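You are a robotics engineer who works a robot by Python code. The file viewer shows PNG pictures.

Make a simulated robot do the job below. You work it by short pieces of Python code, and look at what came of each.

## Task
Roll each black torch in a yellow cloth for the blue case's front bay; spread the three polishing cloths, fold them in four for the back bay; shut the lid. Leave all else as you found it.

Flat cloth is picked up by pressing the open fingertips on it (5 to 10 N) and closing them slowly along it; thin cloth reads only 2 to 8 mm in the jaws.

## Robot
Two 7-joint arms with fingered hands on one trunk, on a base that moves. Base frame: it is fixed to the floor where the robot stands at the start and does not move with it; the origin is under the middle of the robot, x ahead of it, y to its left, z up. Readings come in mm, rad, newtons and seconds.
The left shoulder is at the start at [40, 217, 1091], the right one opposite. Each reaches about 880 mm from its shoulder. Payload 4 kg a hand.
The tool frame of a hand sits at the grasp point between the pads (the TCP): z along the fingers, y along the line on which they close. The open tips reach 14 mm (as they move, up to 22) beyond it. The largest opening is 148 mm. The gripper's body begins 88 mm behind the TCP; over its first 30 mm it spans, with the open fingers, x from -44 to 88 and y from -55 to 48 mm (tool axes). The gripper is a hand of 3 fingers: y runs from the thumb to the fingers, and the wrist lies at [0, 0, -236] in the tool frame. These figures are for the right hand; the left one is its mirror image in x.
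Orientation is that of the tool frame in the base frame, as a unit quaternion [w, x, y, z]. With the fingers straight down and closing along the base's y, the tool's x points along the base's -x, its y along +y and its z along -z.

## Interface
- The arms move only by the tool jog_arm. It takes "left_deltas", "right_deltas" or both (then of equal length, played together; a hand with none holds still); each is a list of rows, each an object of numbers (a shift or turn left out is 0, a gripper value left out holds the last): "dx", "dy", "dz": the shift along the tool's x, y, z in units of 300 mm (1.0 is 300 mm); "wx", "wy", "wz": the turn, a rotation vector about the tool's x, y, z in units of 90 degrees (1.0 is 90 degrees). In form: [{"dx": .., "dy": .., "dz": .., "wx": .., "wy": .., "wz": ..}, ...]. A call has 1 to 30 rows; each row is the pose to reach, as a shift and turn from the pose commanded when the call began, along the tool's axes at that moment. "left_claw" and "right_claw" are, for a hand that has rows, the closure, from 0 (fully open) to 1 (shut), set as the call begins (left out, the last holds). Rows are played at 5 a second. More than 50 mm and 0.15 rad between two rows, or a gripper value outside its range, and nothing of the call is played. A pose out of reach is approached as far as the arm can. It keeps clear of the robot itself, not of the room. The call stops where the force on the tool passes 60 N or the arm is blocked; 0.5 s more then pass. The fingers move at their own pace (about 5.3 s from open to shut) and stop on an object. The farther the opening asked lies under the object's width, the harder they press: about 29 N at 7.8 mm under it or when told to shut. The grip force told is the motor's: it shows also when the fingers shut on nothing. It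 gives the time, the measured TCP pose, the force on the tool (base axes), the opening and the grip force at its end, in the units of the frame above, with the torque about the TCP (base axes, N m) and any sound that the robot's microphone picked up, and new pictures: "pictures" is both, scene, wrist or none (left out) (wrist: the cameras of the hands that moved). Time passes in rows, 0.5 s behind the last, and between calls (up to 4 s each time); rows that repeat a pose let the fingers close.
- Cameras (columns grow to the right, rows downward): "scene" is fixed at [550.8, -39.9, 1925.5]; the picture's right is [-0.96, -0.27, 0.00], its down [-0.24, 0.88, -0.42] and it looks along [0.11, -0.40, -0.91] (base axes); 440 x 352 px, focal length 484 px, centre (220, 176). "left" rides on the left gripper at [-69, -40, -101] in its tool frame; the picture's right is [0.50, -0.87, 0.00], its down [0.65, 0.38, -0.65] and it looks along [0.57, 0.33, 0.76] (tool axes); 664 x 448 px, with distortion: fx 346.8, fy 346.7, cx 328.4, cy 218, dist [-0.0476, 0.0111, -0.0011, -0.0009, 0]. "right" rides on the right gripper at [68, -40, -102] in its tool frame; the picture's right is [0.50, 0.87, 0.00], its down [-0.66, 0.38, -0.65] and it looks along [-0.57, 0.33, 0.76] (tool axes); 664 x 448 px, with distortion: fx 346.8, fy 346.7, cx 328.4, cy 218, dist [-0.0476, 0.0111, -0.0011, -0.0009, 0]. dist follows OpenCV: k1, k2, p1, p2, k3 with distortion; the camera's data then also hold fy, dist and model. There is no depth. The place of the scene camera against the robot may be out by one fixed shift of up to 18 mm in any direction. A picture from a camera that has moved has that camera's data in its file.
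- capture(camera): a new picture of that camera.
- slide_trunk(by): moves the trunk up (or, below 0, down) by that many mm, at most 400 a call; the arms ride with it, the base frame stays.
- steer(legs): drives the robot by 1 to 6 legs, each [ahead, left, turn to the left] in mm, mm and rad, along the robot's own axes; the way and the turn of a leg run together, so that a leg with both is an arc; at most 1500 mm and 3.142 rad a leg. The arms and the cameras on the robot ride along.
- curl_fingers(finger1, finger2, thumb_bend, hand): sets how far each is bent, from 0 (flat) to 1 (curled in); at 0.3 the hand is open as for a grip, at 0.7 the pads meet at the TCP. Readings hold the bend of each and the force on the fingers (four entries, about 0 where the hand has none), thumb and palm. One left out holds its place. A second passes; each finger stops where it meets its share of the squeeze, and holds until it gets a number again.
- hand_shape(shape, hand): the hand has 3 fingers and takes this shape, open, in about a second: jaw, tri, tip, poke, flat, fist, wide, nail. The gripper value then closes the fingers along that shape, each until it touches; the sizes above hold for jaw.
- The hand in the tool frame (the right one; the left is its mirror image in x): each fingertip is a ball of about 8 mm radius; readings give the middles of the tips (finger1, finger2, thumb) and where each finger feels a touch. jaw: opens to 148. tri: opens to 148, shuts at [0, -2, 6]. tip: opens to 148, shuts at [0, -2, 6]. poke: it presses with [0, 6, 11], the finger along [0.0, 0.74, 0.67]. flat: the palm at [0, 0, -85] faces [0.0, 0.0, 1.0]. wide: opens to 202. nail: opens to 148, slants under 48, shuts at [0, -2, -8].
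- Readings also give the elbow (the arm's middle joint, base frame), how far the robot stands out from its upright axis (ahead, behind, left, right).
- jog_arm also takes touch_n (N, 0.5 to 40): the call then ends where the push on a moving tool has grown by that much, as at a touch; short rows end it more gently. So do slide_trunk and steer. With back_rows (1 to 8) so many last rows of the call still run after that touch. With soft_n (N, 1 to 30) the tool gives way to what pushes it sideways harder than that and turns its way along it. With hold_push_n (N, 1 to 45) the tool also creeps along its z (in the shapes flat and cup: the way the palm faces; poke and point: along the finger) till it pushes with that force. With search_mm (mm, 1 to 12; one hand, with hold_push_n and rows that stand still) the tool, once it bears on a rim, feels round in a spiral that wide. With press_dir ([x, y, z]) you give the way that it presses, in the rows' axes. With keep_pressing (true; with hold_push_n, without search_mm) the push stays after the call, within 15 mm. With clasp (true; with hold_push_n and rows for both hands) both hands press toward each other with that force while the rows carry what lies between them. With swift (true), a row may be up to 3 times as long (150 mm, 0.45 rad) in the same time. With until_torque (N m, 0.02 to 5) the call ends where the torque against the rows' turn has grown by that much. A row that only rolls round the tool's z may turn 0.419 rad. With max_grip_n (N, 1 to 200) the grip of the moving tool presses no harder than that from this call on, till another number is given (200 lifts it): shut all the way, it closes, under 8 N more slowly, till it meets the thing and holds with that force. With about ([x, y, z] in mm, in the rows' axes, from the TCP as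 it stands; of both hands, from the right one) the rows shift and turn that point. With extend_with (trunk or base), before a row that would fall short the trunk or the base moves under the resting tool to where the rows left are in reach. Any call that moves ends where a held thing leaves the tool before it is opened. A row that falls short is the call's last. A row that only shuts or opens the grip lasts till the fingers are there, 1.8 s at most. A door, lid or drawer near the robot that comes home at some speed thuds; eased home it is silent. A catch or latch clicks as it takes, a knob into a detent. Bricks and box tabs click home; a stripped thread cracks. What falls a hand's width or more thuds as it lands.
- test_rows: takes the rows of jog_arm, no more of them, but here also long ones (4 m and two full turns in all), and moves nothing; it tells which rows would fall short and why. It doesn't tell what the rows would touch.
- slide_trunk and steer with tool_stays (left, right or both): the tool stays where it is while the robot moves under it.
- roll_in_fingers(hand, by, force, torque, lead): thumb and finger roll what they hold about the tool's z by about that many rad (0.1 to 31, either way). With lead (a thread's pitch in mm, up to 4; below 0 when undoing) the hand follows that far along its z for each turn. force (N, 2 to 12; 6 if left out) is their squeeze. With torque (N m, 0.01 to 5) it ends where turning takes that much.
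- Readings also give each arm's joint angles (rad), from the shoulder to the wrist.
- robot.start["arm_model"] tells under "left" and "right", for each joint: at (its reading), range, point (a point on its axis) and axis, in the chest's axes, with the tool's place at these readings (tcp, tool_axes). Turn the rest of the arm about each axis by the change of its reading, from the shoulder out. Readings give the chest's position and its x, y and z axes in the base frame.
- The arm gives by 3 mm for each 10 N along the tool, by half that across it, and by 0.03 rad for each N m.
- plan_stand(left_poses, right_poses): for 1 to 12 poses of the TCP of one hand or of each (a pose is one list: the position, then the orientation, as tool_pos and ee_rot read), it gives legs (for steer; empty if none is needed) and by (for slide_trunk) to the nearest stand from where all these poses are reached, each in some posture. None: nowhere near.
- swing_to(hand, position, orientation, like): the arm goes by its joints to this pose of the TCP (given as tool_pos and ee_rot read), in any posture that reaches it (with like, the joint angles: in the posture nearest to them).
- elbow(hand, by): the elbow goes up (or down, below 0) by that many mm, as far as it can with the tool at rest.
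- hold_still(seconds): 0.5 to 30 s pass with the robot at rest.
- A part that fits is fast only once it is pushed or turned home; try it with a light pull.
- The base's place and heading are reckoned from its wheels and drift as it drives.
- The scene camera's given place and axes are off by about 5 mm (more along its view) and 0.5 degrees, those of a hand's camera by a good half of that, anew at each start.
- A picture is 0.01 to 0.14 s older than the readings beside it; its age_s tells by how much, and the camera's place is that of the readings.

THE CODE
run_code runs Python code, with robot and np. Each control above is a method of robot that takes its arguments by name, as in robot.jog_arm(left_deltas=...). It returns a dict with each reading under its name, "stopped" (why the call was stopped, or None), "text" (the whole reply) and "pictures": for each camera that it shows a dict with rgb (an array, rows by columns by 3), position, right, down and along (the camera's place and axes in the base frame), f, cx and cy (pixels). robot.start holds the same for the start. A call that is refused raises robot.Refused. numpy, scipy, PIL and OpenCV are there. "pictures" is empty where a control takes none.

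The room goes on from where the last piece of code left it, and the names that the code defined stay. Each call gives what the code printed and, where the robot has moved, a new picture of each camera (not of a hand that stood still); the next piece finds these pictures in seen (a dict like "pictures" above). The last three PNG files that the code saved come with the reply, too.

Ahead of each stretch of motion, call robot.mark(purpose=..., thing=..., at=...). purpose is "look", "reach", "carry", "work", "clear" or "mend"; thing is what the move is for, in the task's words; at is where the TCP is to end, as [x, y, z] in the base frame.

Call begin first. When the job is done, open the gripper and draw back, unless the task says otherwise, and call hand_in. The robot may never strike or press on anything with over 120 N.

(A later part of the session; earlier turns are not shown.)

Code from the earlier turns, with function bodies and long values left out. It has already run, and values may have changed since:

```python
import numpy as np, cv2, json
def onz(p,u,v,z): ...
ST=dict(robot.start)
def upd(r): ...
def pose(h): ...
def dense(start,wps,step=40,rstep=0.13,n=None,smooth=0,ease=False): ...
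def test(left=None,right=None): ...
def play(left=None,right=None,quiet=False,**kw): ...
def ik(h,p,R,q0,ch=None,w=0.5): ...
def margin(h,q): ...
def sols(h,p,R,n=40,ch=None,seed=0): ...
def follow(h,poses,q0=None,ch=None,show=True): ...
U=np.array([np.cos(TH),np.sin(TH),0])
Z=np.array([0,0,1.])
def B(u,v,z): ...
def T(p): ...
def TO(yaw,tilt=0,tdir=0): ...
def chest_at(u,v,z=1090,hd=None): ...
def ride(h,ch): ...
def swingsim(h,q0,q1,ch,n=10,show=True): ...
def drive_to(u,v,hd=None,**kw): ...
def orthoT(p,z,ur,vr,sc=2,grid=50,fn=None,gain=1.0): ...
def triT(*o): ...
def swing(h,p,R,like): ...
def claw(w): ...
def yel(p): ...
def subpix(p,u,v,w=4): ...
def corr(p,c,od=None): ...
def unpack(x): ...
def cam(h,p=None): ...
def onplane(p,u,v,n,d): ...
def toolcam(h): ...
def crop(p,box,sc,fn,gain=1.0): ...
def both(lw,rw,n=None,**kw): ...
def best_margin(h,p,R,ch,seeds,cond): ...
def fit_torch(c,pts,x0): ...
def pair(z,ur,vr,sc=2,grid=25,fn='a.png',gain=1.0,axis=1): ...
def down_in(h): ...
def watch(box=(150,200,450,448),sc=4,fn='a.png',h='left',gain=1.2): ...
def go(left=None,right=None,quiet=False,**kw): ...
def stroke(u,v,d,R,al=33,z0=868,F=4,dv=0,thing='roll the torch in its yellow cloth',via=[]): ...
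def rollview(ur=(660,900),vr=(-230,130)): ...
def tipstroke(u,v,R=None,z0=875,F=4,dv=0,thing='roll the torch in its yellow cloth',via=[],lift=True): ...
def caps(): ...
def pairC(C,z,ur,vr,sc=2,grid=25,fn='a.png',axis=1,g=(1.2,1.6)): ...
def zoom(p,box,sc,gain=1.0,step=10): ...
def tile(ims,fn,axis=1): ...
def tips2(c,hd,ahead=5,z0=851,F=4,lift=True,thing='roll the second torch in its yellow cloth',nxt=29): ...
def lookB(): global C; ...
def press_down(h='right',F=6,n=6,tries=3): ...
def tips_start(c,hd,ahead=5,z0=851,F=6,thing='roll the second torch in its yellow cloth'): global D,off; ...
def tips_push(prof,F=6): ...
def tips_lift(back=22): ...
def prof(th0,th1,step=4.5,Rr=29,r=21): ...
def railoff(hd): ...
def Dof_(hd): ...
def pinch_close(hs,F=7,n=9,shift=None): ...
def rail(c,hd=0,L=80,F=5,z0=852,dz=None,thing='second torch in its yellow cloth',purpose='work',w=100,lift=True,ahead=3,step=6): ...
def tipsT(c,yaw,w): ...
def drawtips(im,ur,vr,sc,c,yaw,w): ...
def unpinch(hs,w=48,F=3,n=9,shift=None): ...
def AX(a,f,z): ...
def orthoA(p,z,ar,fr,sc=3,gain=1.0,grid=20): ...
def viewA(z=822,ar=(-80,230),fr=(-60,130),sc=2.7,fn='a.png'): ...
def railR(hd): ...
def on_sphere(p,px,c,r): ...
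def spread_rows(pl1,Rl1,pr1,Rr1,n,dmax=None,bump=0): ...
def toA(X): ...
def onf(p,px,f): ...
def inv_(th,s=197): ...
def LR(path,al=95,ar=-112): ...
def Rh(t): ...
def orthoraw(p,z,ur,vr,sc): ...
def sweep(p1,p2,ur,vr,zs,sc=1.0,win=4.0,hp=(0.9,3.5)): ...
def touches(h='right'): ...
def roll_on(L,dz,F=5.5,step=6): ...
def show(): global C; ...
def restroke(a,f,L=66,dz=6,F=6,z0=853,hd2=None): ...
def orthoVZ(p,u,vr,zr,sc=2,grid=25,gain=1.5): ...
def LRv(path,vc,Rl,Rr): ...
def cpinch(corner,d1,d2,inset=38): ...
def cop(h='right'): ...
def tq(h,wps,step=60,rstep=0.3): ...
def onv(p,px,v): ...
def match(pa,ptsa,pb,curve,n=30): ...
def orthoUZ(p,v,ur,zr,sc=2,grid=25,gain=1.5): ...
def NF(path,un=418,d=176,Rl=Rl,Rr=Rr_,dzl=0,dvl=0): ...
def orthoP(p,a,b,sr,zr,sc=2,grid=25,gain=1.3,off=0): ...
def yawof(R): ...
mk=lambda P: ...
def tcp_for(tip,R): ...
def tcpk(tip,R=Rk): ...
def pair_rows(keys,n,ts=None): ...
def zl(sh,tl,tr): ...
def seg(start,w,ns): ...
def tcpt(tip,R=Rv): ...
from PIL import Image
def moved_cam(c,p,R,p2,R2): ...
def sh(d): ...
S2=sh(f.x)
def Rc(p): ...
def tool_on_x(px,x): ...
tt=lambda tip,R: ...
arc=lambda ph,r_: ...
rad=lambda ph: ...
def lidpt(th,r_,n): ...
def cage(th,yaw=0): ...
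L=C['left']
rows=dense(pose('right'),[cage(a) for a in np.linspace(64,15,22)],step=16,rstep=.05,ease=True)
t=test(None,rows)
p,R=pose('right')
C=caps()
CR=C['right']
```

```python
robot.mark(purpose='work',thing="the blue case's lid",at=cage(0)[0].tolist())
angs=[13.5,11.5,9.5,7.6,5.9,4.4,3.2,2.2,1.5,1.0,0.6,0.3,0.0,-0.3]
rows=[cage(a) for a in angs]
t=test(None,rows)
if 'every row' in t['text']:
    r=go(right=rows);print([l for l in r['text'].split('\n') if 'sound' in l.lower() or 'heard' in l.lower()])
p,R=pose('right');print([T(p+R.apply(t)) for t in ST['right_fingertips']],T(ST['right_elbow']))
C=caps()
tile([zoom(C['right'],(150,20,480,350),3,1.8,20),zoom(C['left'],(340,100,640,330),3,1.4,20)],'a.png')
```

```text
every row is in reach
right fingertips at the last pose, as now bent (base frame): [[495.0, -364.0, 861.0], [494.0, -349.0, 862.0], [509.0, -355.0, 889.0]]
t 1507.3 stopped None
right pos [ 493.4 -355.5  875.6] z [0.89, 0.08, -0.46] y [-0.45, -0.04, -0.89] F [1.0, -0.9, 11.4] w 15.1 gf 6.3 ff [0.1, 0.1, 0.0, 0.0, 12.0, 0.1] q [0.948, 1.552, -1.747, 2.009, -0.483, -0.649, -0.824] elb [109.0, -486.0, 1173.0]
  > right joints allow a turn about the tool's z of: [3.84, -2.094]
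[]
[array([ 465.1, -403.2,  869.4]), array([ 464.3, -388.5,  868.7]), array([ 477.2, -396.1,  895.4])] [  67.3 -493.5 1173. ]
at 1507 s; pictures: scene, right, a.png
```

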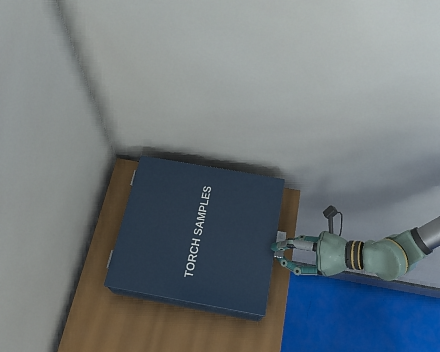

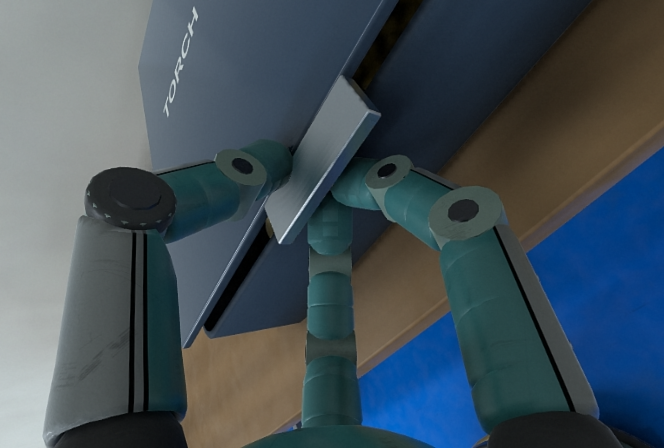

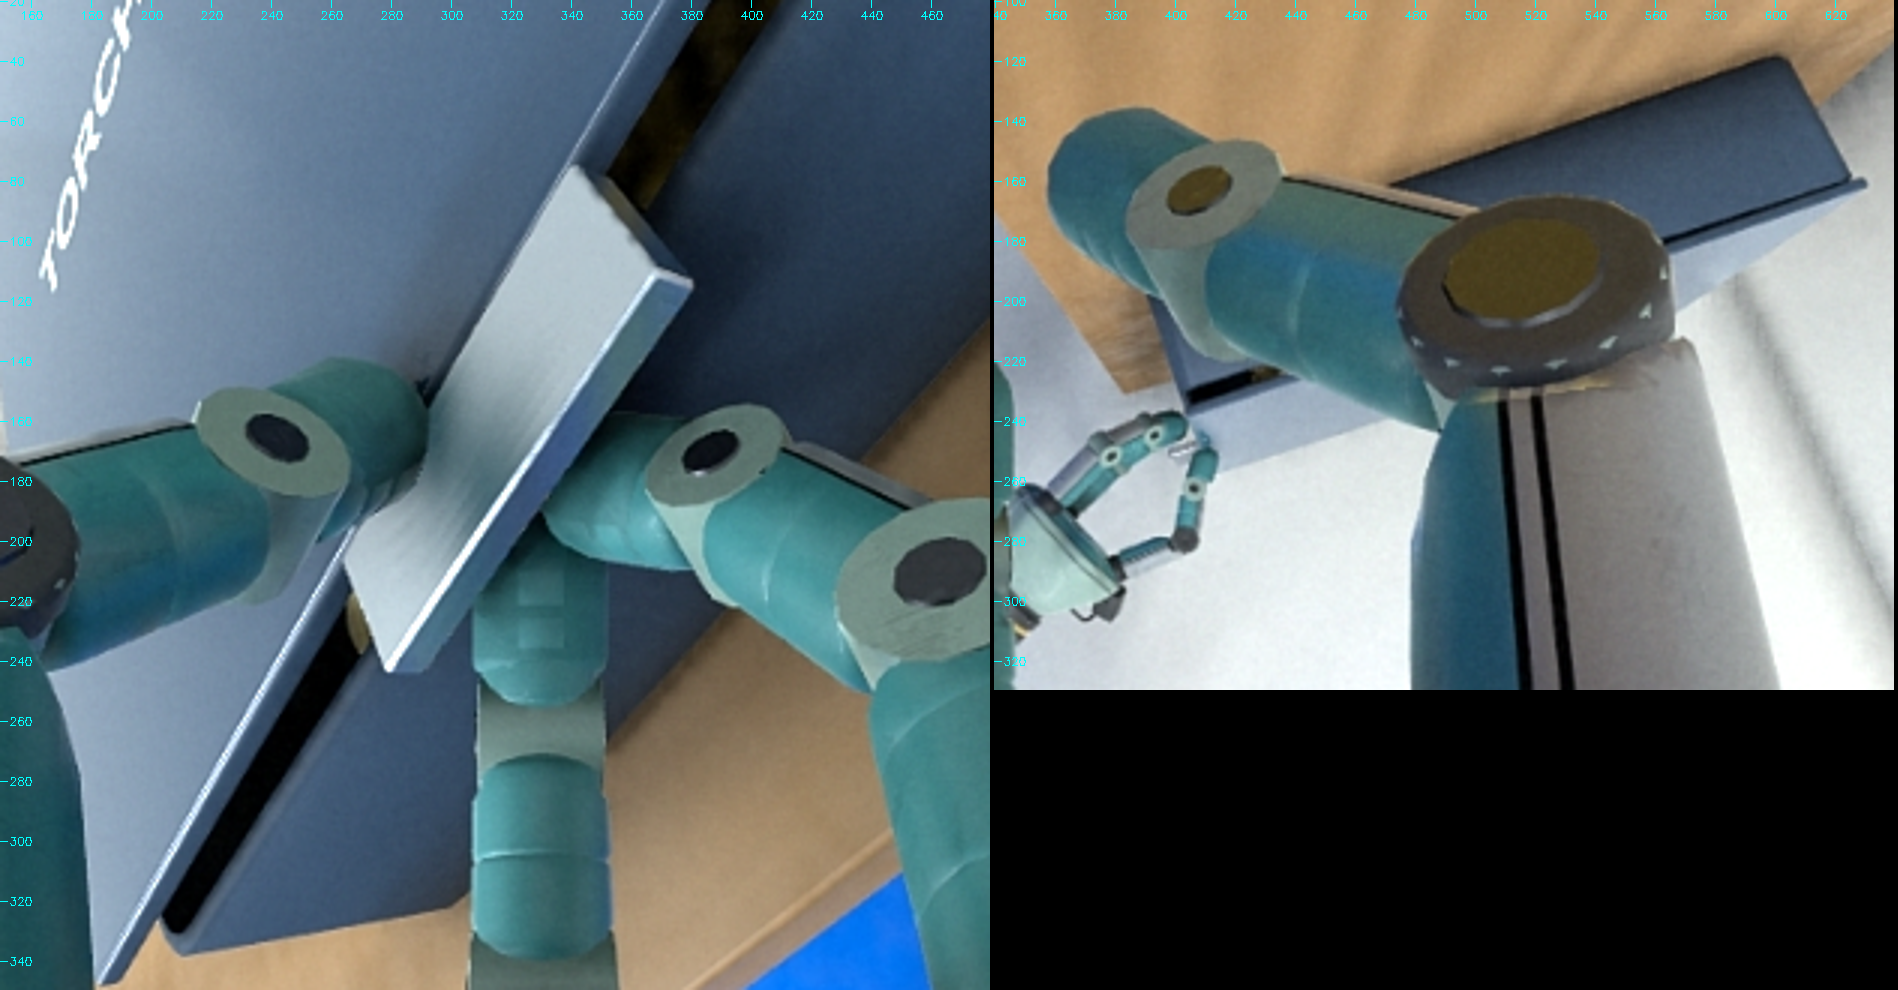

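```python
print(T(CR['position']),T(L['position']))
a=orthoT(CR,845,(470,680),(-560,-230),3,20,None,2.0)
b=orthoUZ(L,-244,(440,860),(780,960),2.3,20,1.4)
c=orthoUZ(C['left'],-240,(440,860),(780,960),2.3,20,1.4)
Image.fromarray(np.concatenate([b,c],0)).save('b.png')
Image.fromarray(a).save('a.png')
d=orthoT(S2,845,(470,680),(-560,-230),3,20,'c.png',1.8)
print(r['text'][-900:])
```

```text
[ 404.9 -465.9 1055.6] [473.3 319.  984.5]
 1.285, 0.855]
left_elbow: [229.0, 589.0, 1120.0]
right_tool_pos: [493.4, -355.5, 875.6]
right_ee_rot: [-0.384, 0.63, -0.576, 0.353]
right_ft_force: [1.0, -0.9, 11.4]
right_ft_torque: [0.04, -0.26, 0.08]
right_gripper_width: 15.1
right_gripper_force: 6.3
right_shape: fingers
right_bend: [0.7, 0.7, 0.6]
right_finger forces: [0.1, 0.1, 0.0, 0.0, 12.0, 0.1]
right_fingertips: [[7.1, 3.9, 6.1], [-7.6, 4.8, 5.7], [0.1, -24.8, 5.0]]
right_touch: [-, -, [-0.3, -21.2, 7.2]]
right_joint angles: [0.948, 1.552, -1.747, 2.009, -0.483, -0.649, -0.824]
right_elbow: [109.0, -486.0, 1173.0]
right joints allow a turn about the tool's z of: [3.84, -2.094]
trunk travel left (down, up): [-369.0, 136.0]
robot x, y, heading: [-7.8, 89.1, 0.089]
stands out: [520.0, 280.0, 550.0, 650.0]
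chest position: [-7.9, 87.0, 1198.0]
chest axes: [[0.9958, 0.0914, -0.0024], [-0.0914, 0.9958, -0.0001], [0.0024, 0.0003, 1.0]]
at 1507 s; pictures: b.png, a.png, c.png
```

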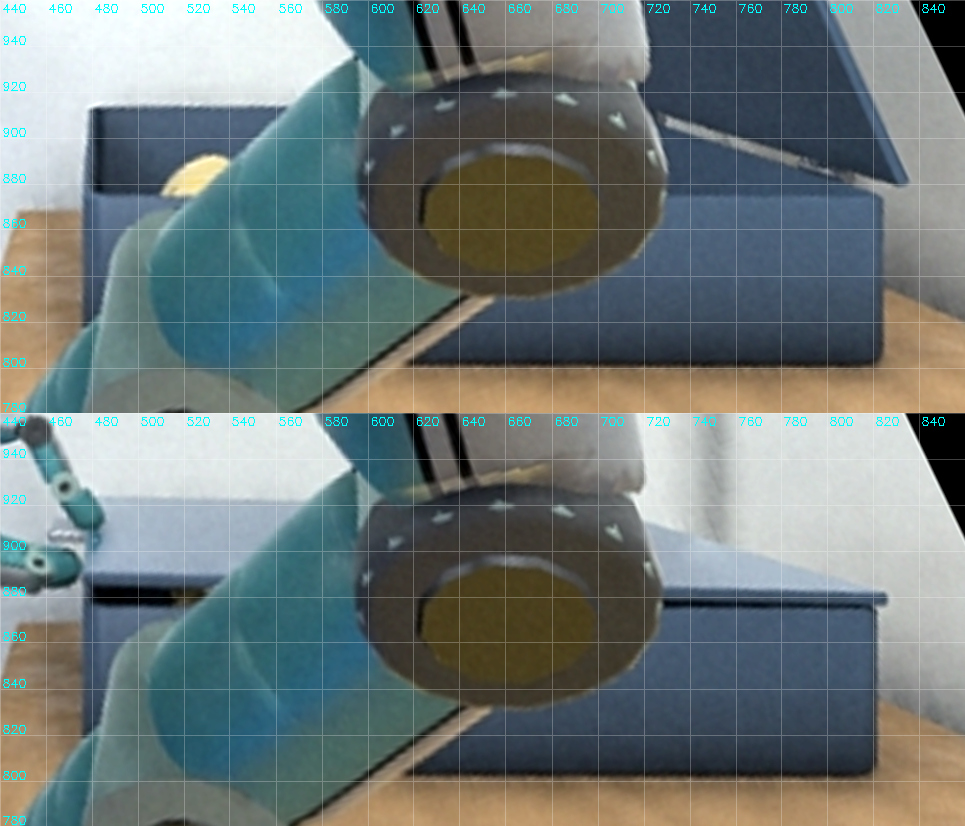

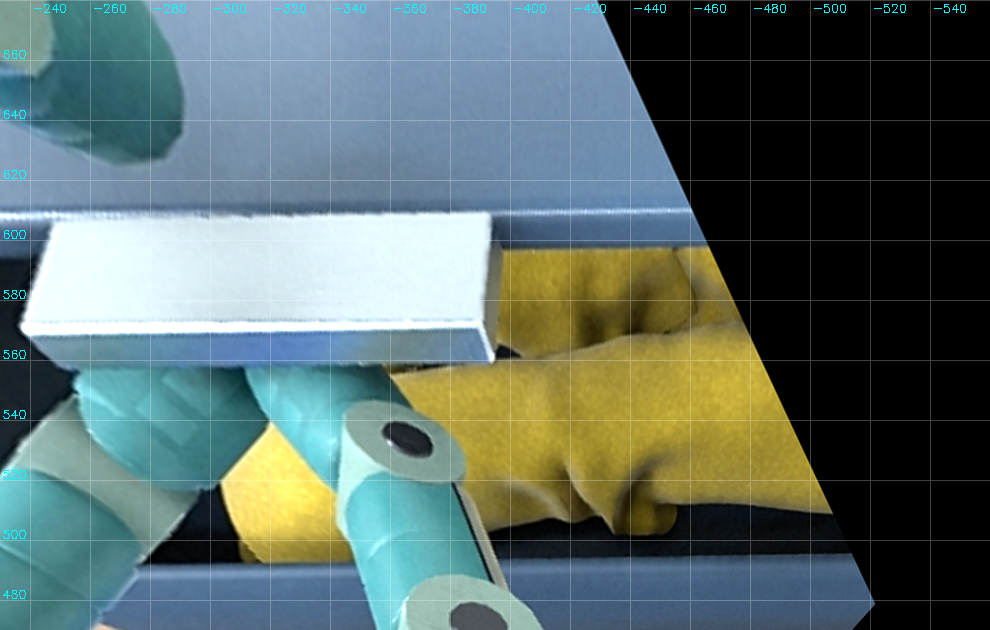

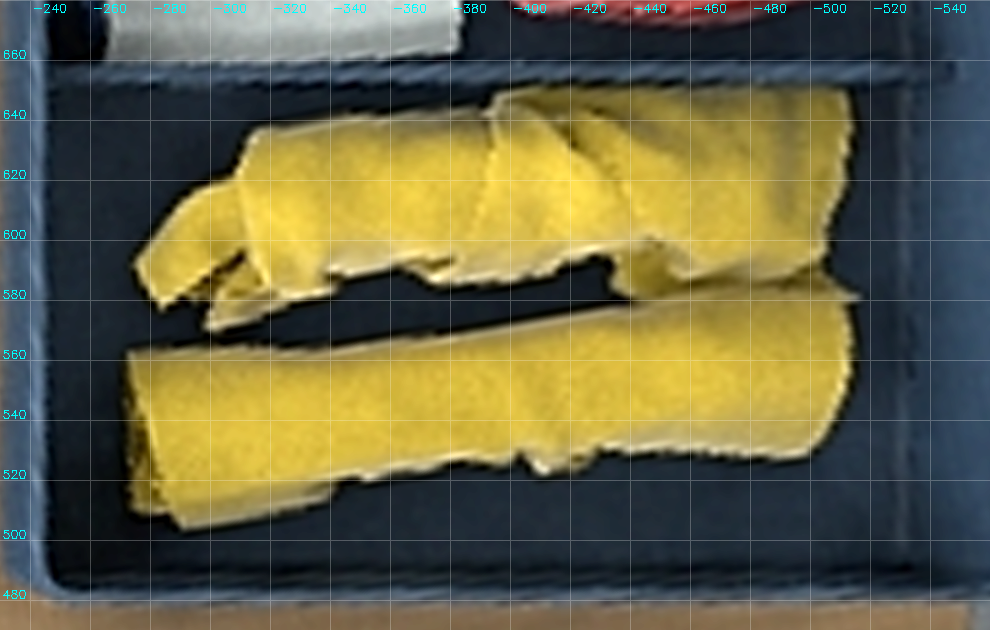

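```python
robot.mark(purpose='work',thing="the blue case's lid",at=(pose('right')[0]-Z*10).tolist())
r=play(right=[pose('right')]*8,hold_push_n=24,press_dir=down_in('right'))
print([l for l in r['text'].split('\n') if not l.startswith(('left','right_'))])
p,R=pose('right');print([T(p+R.apply(t)) for t in ST['right_fingertips']])
C=caps()
tile([zoom(C['right'],(150,20,480,380),2.5,1.8,20),orthoUZ(C['left'],-240,(440,860),(780,960),2.3,20,1.4)],'a.png')
```

```text
t 1509.5 stopped None
right pos [ 492.6 -355.6  863.6] z [0.89, 0.08, -0.44] y [-0.44, -0.04, -0.9] F [-1.2, -1.3, 20.2] w 18.2 gf 10.9 ff [0.1, 0.0, 0.0, 0.0, 21.7, 0.0] q [0.913, 1.522, -1.756, 1.972, -0.567, -0.686, -0.733] elb [116.0, -484.0, 1165.0]
  > right joints allow a turn about the tool's z of: [3.84, -2.269]
  > heard: click
['t: 1509.5', "right joints allow a turn about the tool's z of: [3.84, -2.269]", 'trunk travel left (down, up): [-369.0, 136.0]', 'robot x, y, heading: [-7.8, 89.1, 0.089]', 'stands out: [520.0, 280.0, 550.0, 640.0]', 'chest position: [-9.6, 87.8, 1198.0]', 'chest axes: [[0.9958, 0.0914, -0.001], [-0.0914, 0.9958, -0.0009], [0.0009, 0.001, 1.0]]', 'heard: click']
[array([ 464.4, -403.3,  857.4]), array([ 463.6, -388.6,  856.7]), array([ 477.8, -395.4,  886.5])]
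at 1509 s; pictures: scene, right, a.png
```

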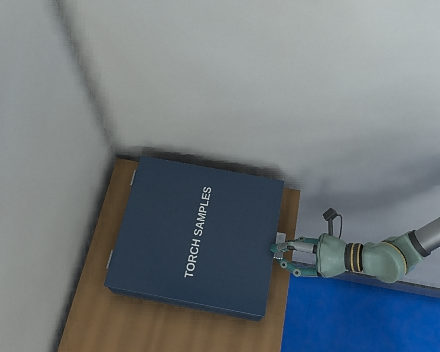

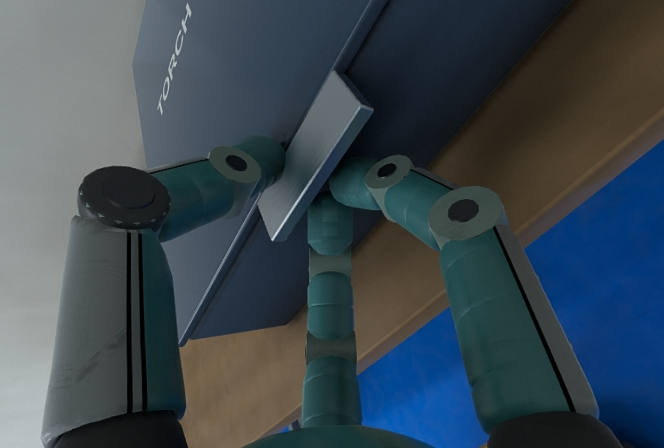

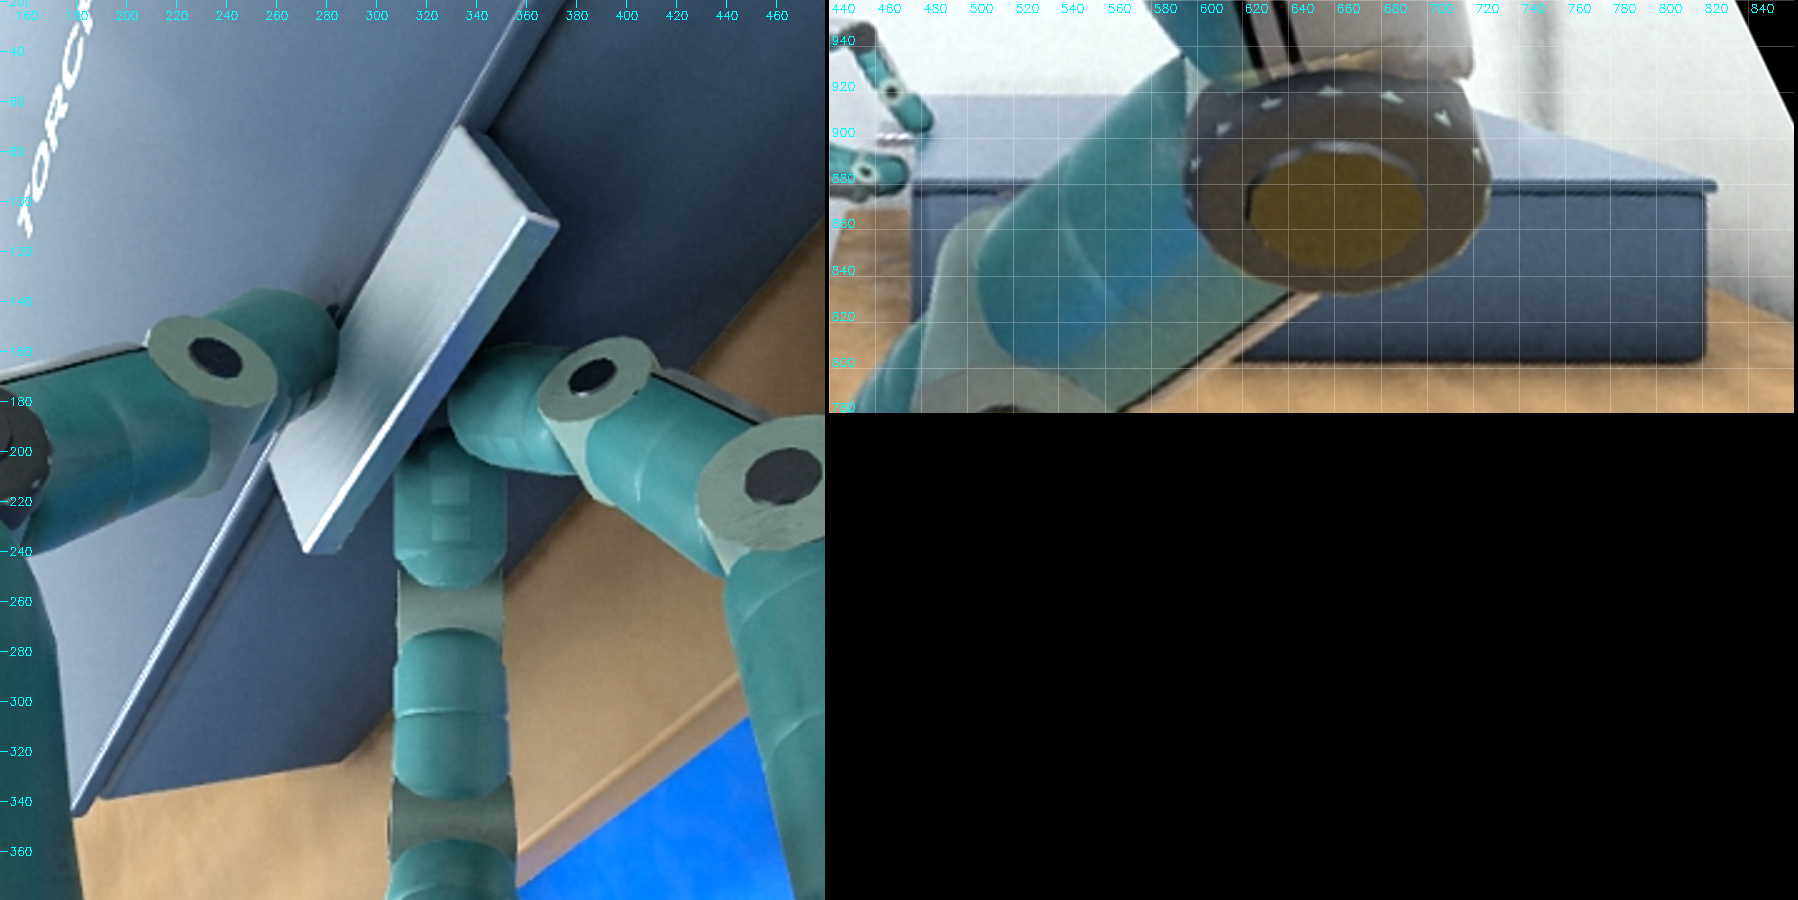

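```python
p,R=pose('right');R62=TO(90,62,0)
robot.mark(purpose='work',thing="the blue case's lid",at=(p+Z*10).tolist())
r=play(right=[(p+Z*1,R62),(p+Z*3.5-U*0.5,R62)])
f0=np.array(ST['right_ft_force']);p,R=pose('right');print([T(p+R.apply(t)) for t in ST['right_fingertips']])
r=play(right=[(p+Z*k,R62) for k in (1.5,3,4.2,5.4,6.6,7.8,9)],touch_n=4)
p,R=pose('right');print([T(p+R.apply(t)) for t in ST['right_fingertips']],np.array(ST['right_ft_force'])-f0)
C=caps()
tile([zoom(C['right'],(150,20,480,380),2.5,1.8,20),orthoUZ(C['left'],-240,(440,860),(780,960),2.3,20,1.4)],'a.png')
```

```text
t 1510.5 stopped None
right pos [ 492.  -355.5  866.9] z [0.88, 0.07, -0.47] y [-0.47, -0.04, -0.88] F [-1.5, -1.3, 20.1] w 15.6 gf 11.0 ff [0.0, 0.0, 0.0, 0.0, 22.0, 0.0] q [0.935, 1.532, -1.749, 1.993, -0.468, -0.66, -0.831] elb [114.0, -485.0, 1169.0]
  > right joints allow a turn about the tool's z of: [3.84, -2.094]
[array([ 463.6, -403.1,  860.6]), array([ 462.9, -388.4,  860. ]), array([ 477.7, -396.1,  887.1])]
t 1512.9 stopped stopped in row 7 (right hand): the force on the tool changed by as much as was asked; the commanded pose now lies on the row's line, as far along as the tool got
right pos [ 491.2 -355.6  869.4] z [0.87, 0.08, -0.48] y [-0.48, -0.04, -0.88] F [-1.2, -1.0, 1.3] w 14.6 gf 1.7 ff [0.0, 0.0, 0.1, 0.0, 2.9, 0.0] q [0.944, 1.55, -1.74, 2.005, -0.44, -0.623, -0.871] elb [109.0, -486.0, 1173.0]
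  > right joints allow a turn about the tool's z of: [3.84, -2.094]
  > stopped in row 7 (right hand): the force on the tool changed by as much as was asked; the commanded pose now lies on the row's line, as far along as the tool got
[array([ 462.7, -403.1,  863. ]), array([ 461.9, -388.4,  862.5]), array([ 477. , -396.1,  887.7])] [  0.3   0.3 -18.8]
at 1513 s; pictures: scene, right, a.png
```

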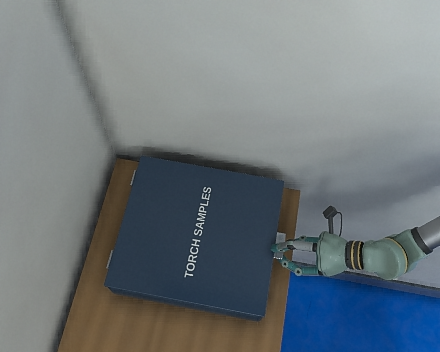

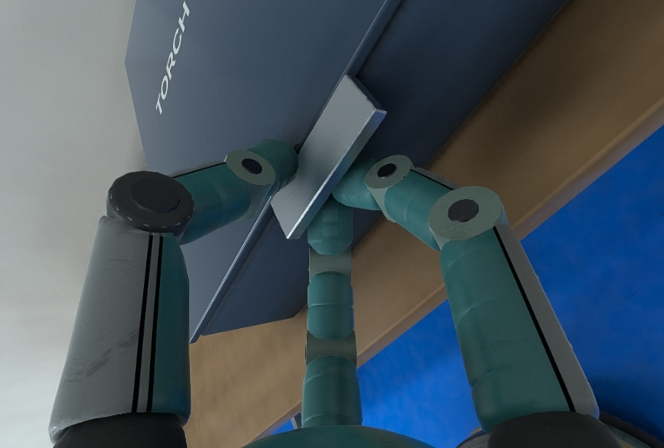

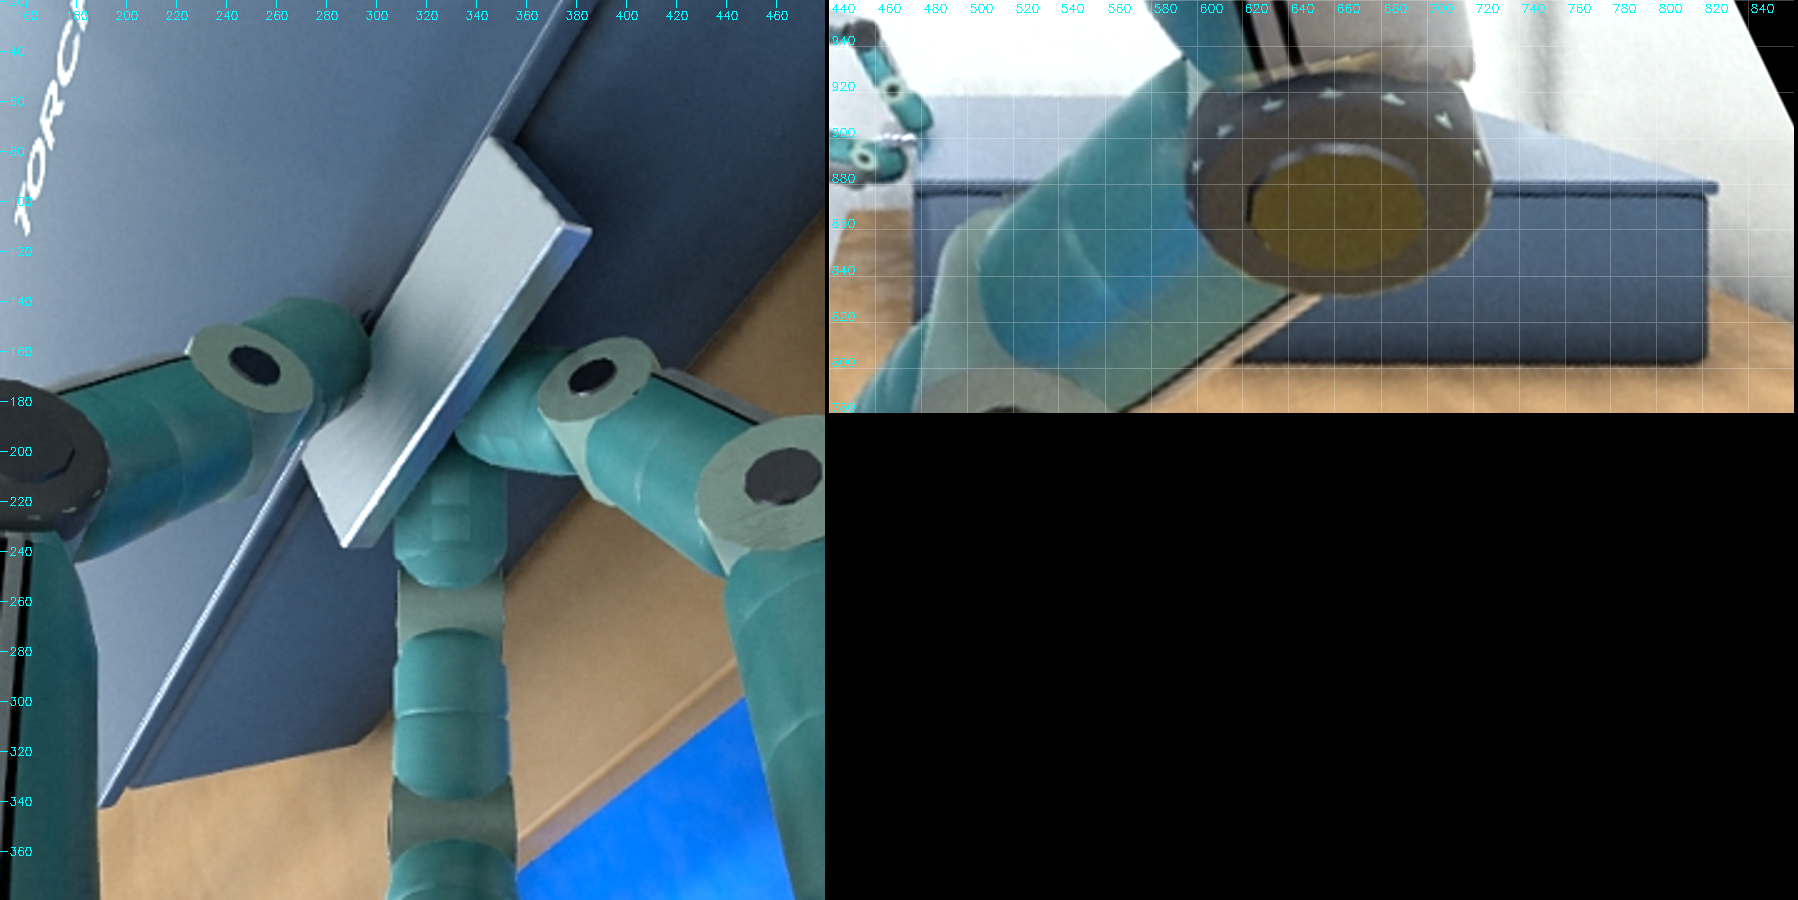

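```python
r=upd(robot.curl_fingers(thumb_bend=.45,hand='right'))
f0=np.array(ST['right_ft_force']);p,R=pose('right')
r=play(right=[(p+Z*k,R62) for k in (1,2,3,4,5,6)],touch_n=3.5)
p,R=pose('right');print([T(p+R.apply(t)) for t in ST['right_fingertips']],np.array(ST['right_ft_force'])-f0)
C=caps()
tile([zoom(C['right'],(150,20,480,380),2.5,1.8,20),orthoUZ(C['left'],-240,(440,860),(780,960),2.3,20,1.4)],'a.png')
```

```text
t 1515.4 stopped None
right pos [ 491.1 -356.3  872.9] z [0.88, 0.07, -0.47] y [-0.47, -0.04, -0.88] F [0.1, -0.5, -1.5] w 43.7 gf 0.0 ff [0.0, 0.0, 0.0, 0.0, 0.0, 0.0] q [0.939, 1.555, -1.737, 2.019, -0.44, -0.653, -0.86] elb [108.0, -486.0, 1174.0]
  > right joints allow a turn about the tool's z of: [3.84, -2.094]
[array([ 462.6, -403.8,  866.6]), array([ 461.9, -389.1,  866. ]), array([ 489.6, -397.1,  917.3])] [ 0.4 -0.2  0.1]
at 1515 s; pictures: scene, right, a.png
```

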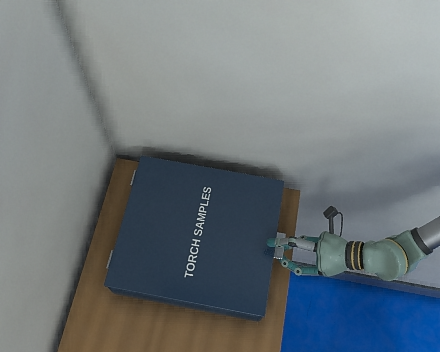

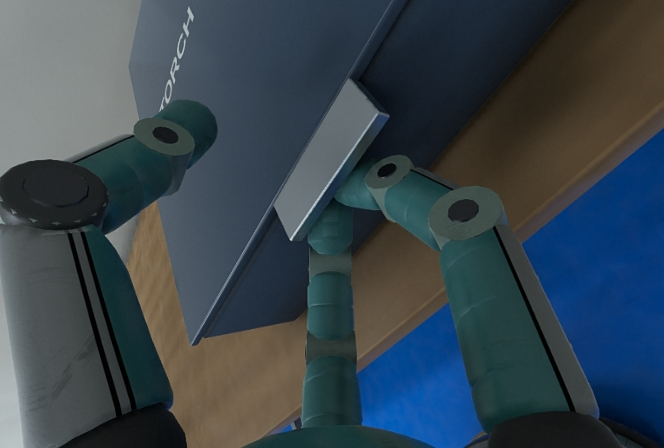

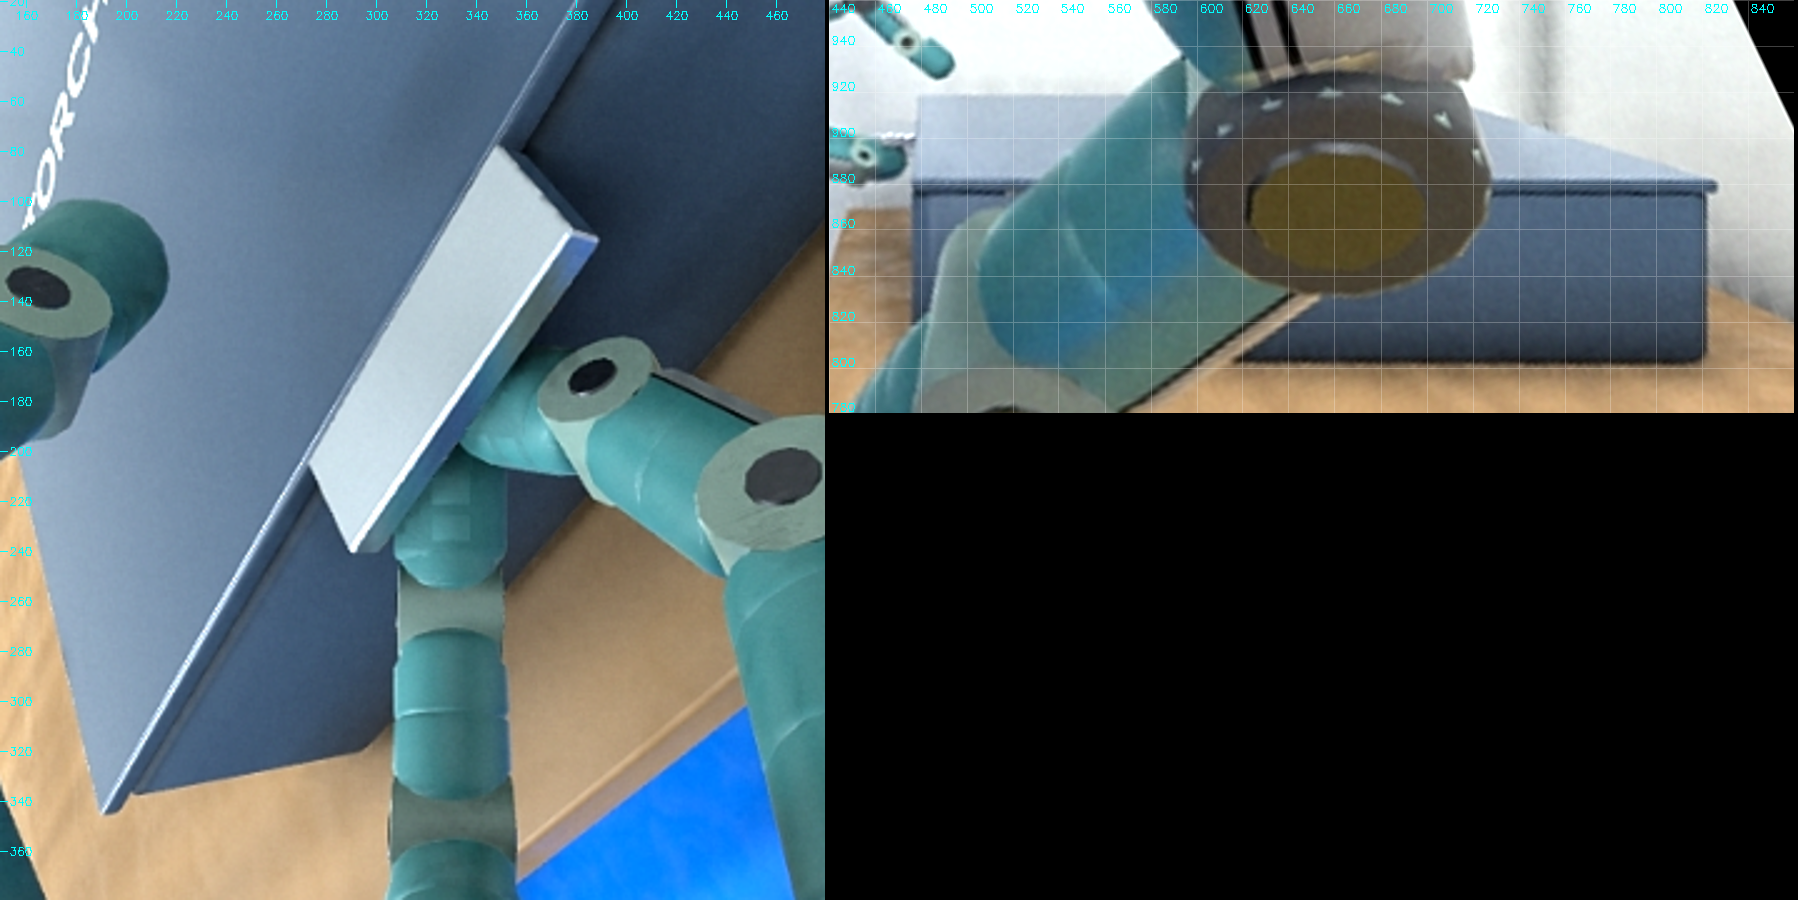

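```python
f0=np.array(ST['right_ft_force']);p,R=pose('right')
r=play(right=[(p+Z*k,R) for k in (1,2,3,4,5,6)],touch_n=3.5)
p,R=pose('right');print([T(p+R.apply(t)) for t in ST['right_fingertips']],np.array(ST['right_ft_force'])-f0)
C=caps()
tile([zoom(C['right'],(150,20,480,380),2.5,1.8,20),orthoUZ(C['left'],-240,(440,860),(780,960),2.3,20,1.4)],'a.png')
```

```text
t 1517.8 stopped stopped in row 6 (right hand): the force on the tool changed by as much as was asked; the commanded pose now lies on the row's line, as far along as the tool got
right pos [ 490.7 -355.9  876. ] z [0.88, 0.07, -0.47] y [-0.47, -0.04, -0.88] F [-1.4, -0.1, -1.7] w 43.4 gf 3.9 ff [3.6, 3.5, 0.0, 0.1, 0.0, 0.0] q [0.942, 1.562, -1.731, 2.03, -0.422, -0.651, -0.878] elb [106.0, -487.0, 1175.0]
  > right joints allow a turn about the tool's z of: [3.84, -2.094]
  > stopped in row 6 (right hand): the force on the tool changed by as much as was asked; the commanded pose now lies on the row's line, as far along as the tool got
[array([ 461.8, -403.8,  869.4]), array([ 462.1, -390.5,  870.1]), array([ 489.2, -396.7,  920.3])] [-1.5  0.4 -0.2]
at 1518 s; pictures: scene, right, a.png
```

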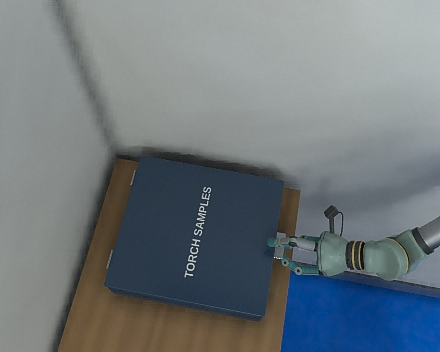

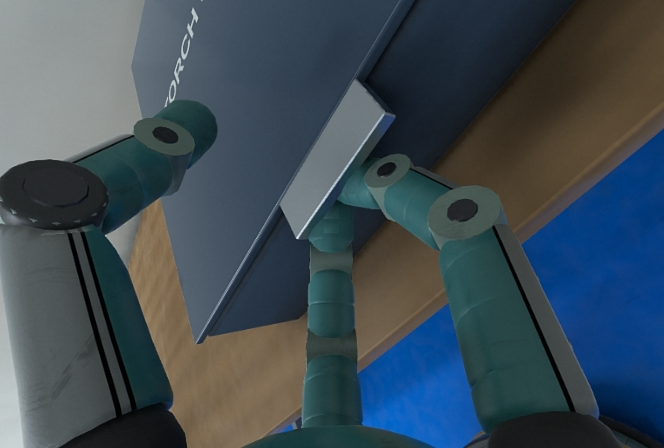

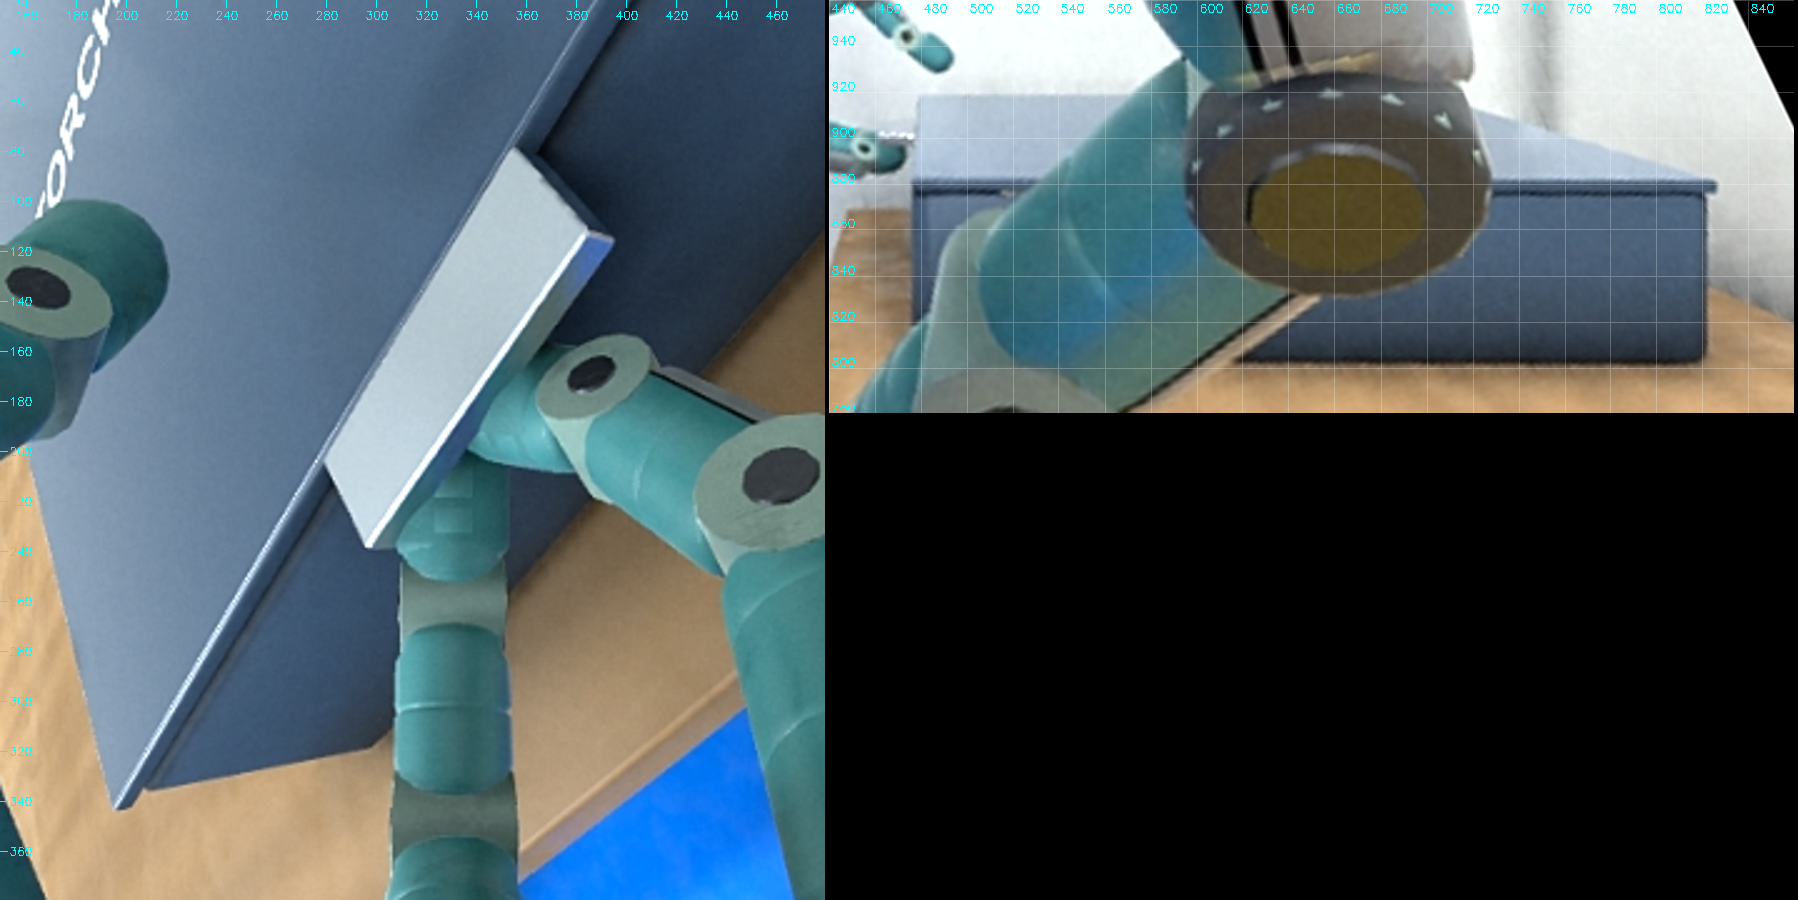

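```python
p,R=pose('right');pl,Rl=pose('left')
robot.mark(purpose='clear',thing="the blue case's lid",at=B(375,-380,895).tolist())
rows=dense((p,R),[(p-Z*6-U*2,R),(p-Z*8-U*26,R)],step=8)
r=go(right=rows)
rw=[(B(400,-392,876),TO(90,58,0)),(B(375,-380,895),TO(90,52,0))]
lw=[(B(410,215,965),Rl)]
l,r_=both(lw,rw,n=12,smooth=1,ease=True)
t=test(l,r_)
if 'every row' in t['text']:
    r=go(l,r_,left_claw=0.0,right_claw=0.0)
    r=upd(robot.hold_still(seconds=2.5))
print(ST['left_gripper_width'],ST['right_gripper_width'],T(ST['right_elbow']),T(pose('right')[0]))
C=caps();S=robot.capture(camera='scene')['pictures']['scene']
tile([zoom(S,(40,110,380,352),3,1.5,20),orthoUZ(C['left'],-240,(440,860),(780,960),2.3,20,1.4)],'a.png')
```

```text
resumed after: stopped in row 4 (right hand): the held thing left the tool; the commanded pose is now the measured one
t 1519.5 stopped None
right pos [ 464.9 -358.2  867.9] z [0.88, 0.07, -0.47] y [-0.47, -0.04, -0.88] F [-0.4, -0.7, -1.3] w 43.7 gf 0.1 ff [0.0, 0.0, 0.0, 0.1, 0.0, 0.0] q [0.892, 1.59, -1.763, 2.061, -0.532, -0.703, -0.766] elb [96.0, -488.0, 1180.0]
  > right joints allow a turn about the tool's z of: [3.665, -2.094]
every row is in reach
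left fingertips at the last pose, as now bent (base frame): [[375.0, 261.0, 948.0], [385.0, 229.0, 972.0], [413.0, 253.0, 959.0]]
right fingertips at the last pose, as now bent (base frame): [[409.0, -354.0, 888.0], [408.0, -339.0, 888.0], [444.0, -344.0, 934.0]]
t 1523.3 stopped None
left pos [390.  250.6 964.8] z [0.11, -0.56, -0.82] y [-0.97, -0.25, 0.05] F [-1.1, -1.3, -0.3] w 146.9 gf 0.0 ff [0.0, 0.1, 0.0, 0.0, 0.0, 0.1] q [1.239, 0.976, -1.279, 2.164, -1.878, 1.304, 0.927] elb [201.0, 611.0, 1132.0]
right pos [ 406.1 -347.2  894.4] z [0.79, 0.07, -0.61] y [-0.61, -0.05, -0.79] F [-0.5, -0.6, -1.4] w 147.4 gf 0.0 ff [0.0, 0.1, 0.1, 0.1, 0.0, 0.0] q [0.813, 1.763, -1.627, 2.286, -0.134, -0.637, -1.154] elb [51.9, -491.0, 1225.0]
  > left joints allow a turn about the tool's z of: [3.84, -2.793]
  > right joints allow a turn about the tool's z of: [5.76, -3.491]
146.9 147.4 [  10.  -493.6 1225. ] [ 375.1 -380.6  894.4]
at 1526 s; pictures: scene, right, left, a.png
```

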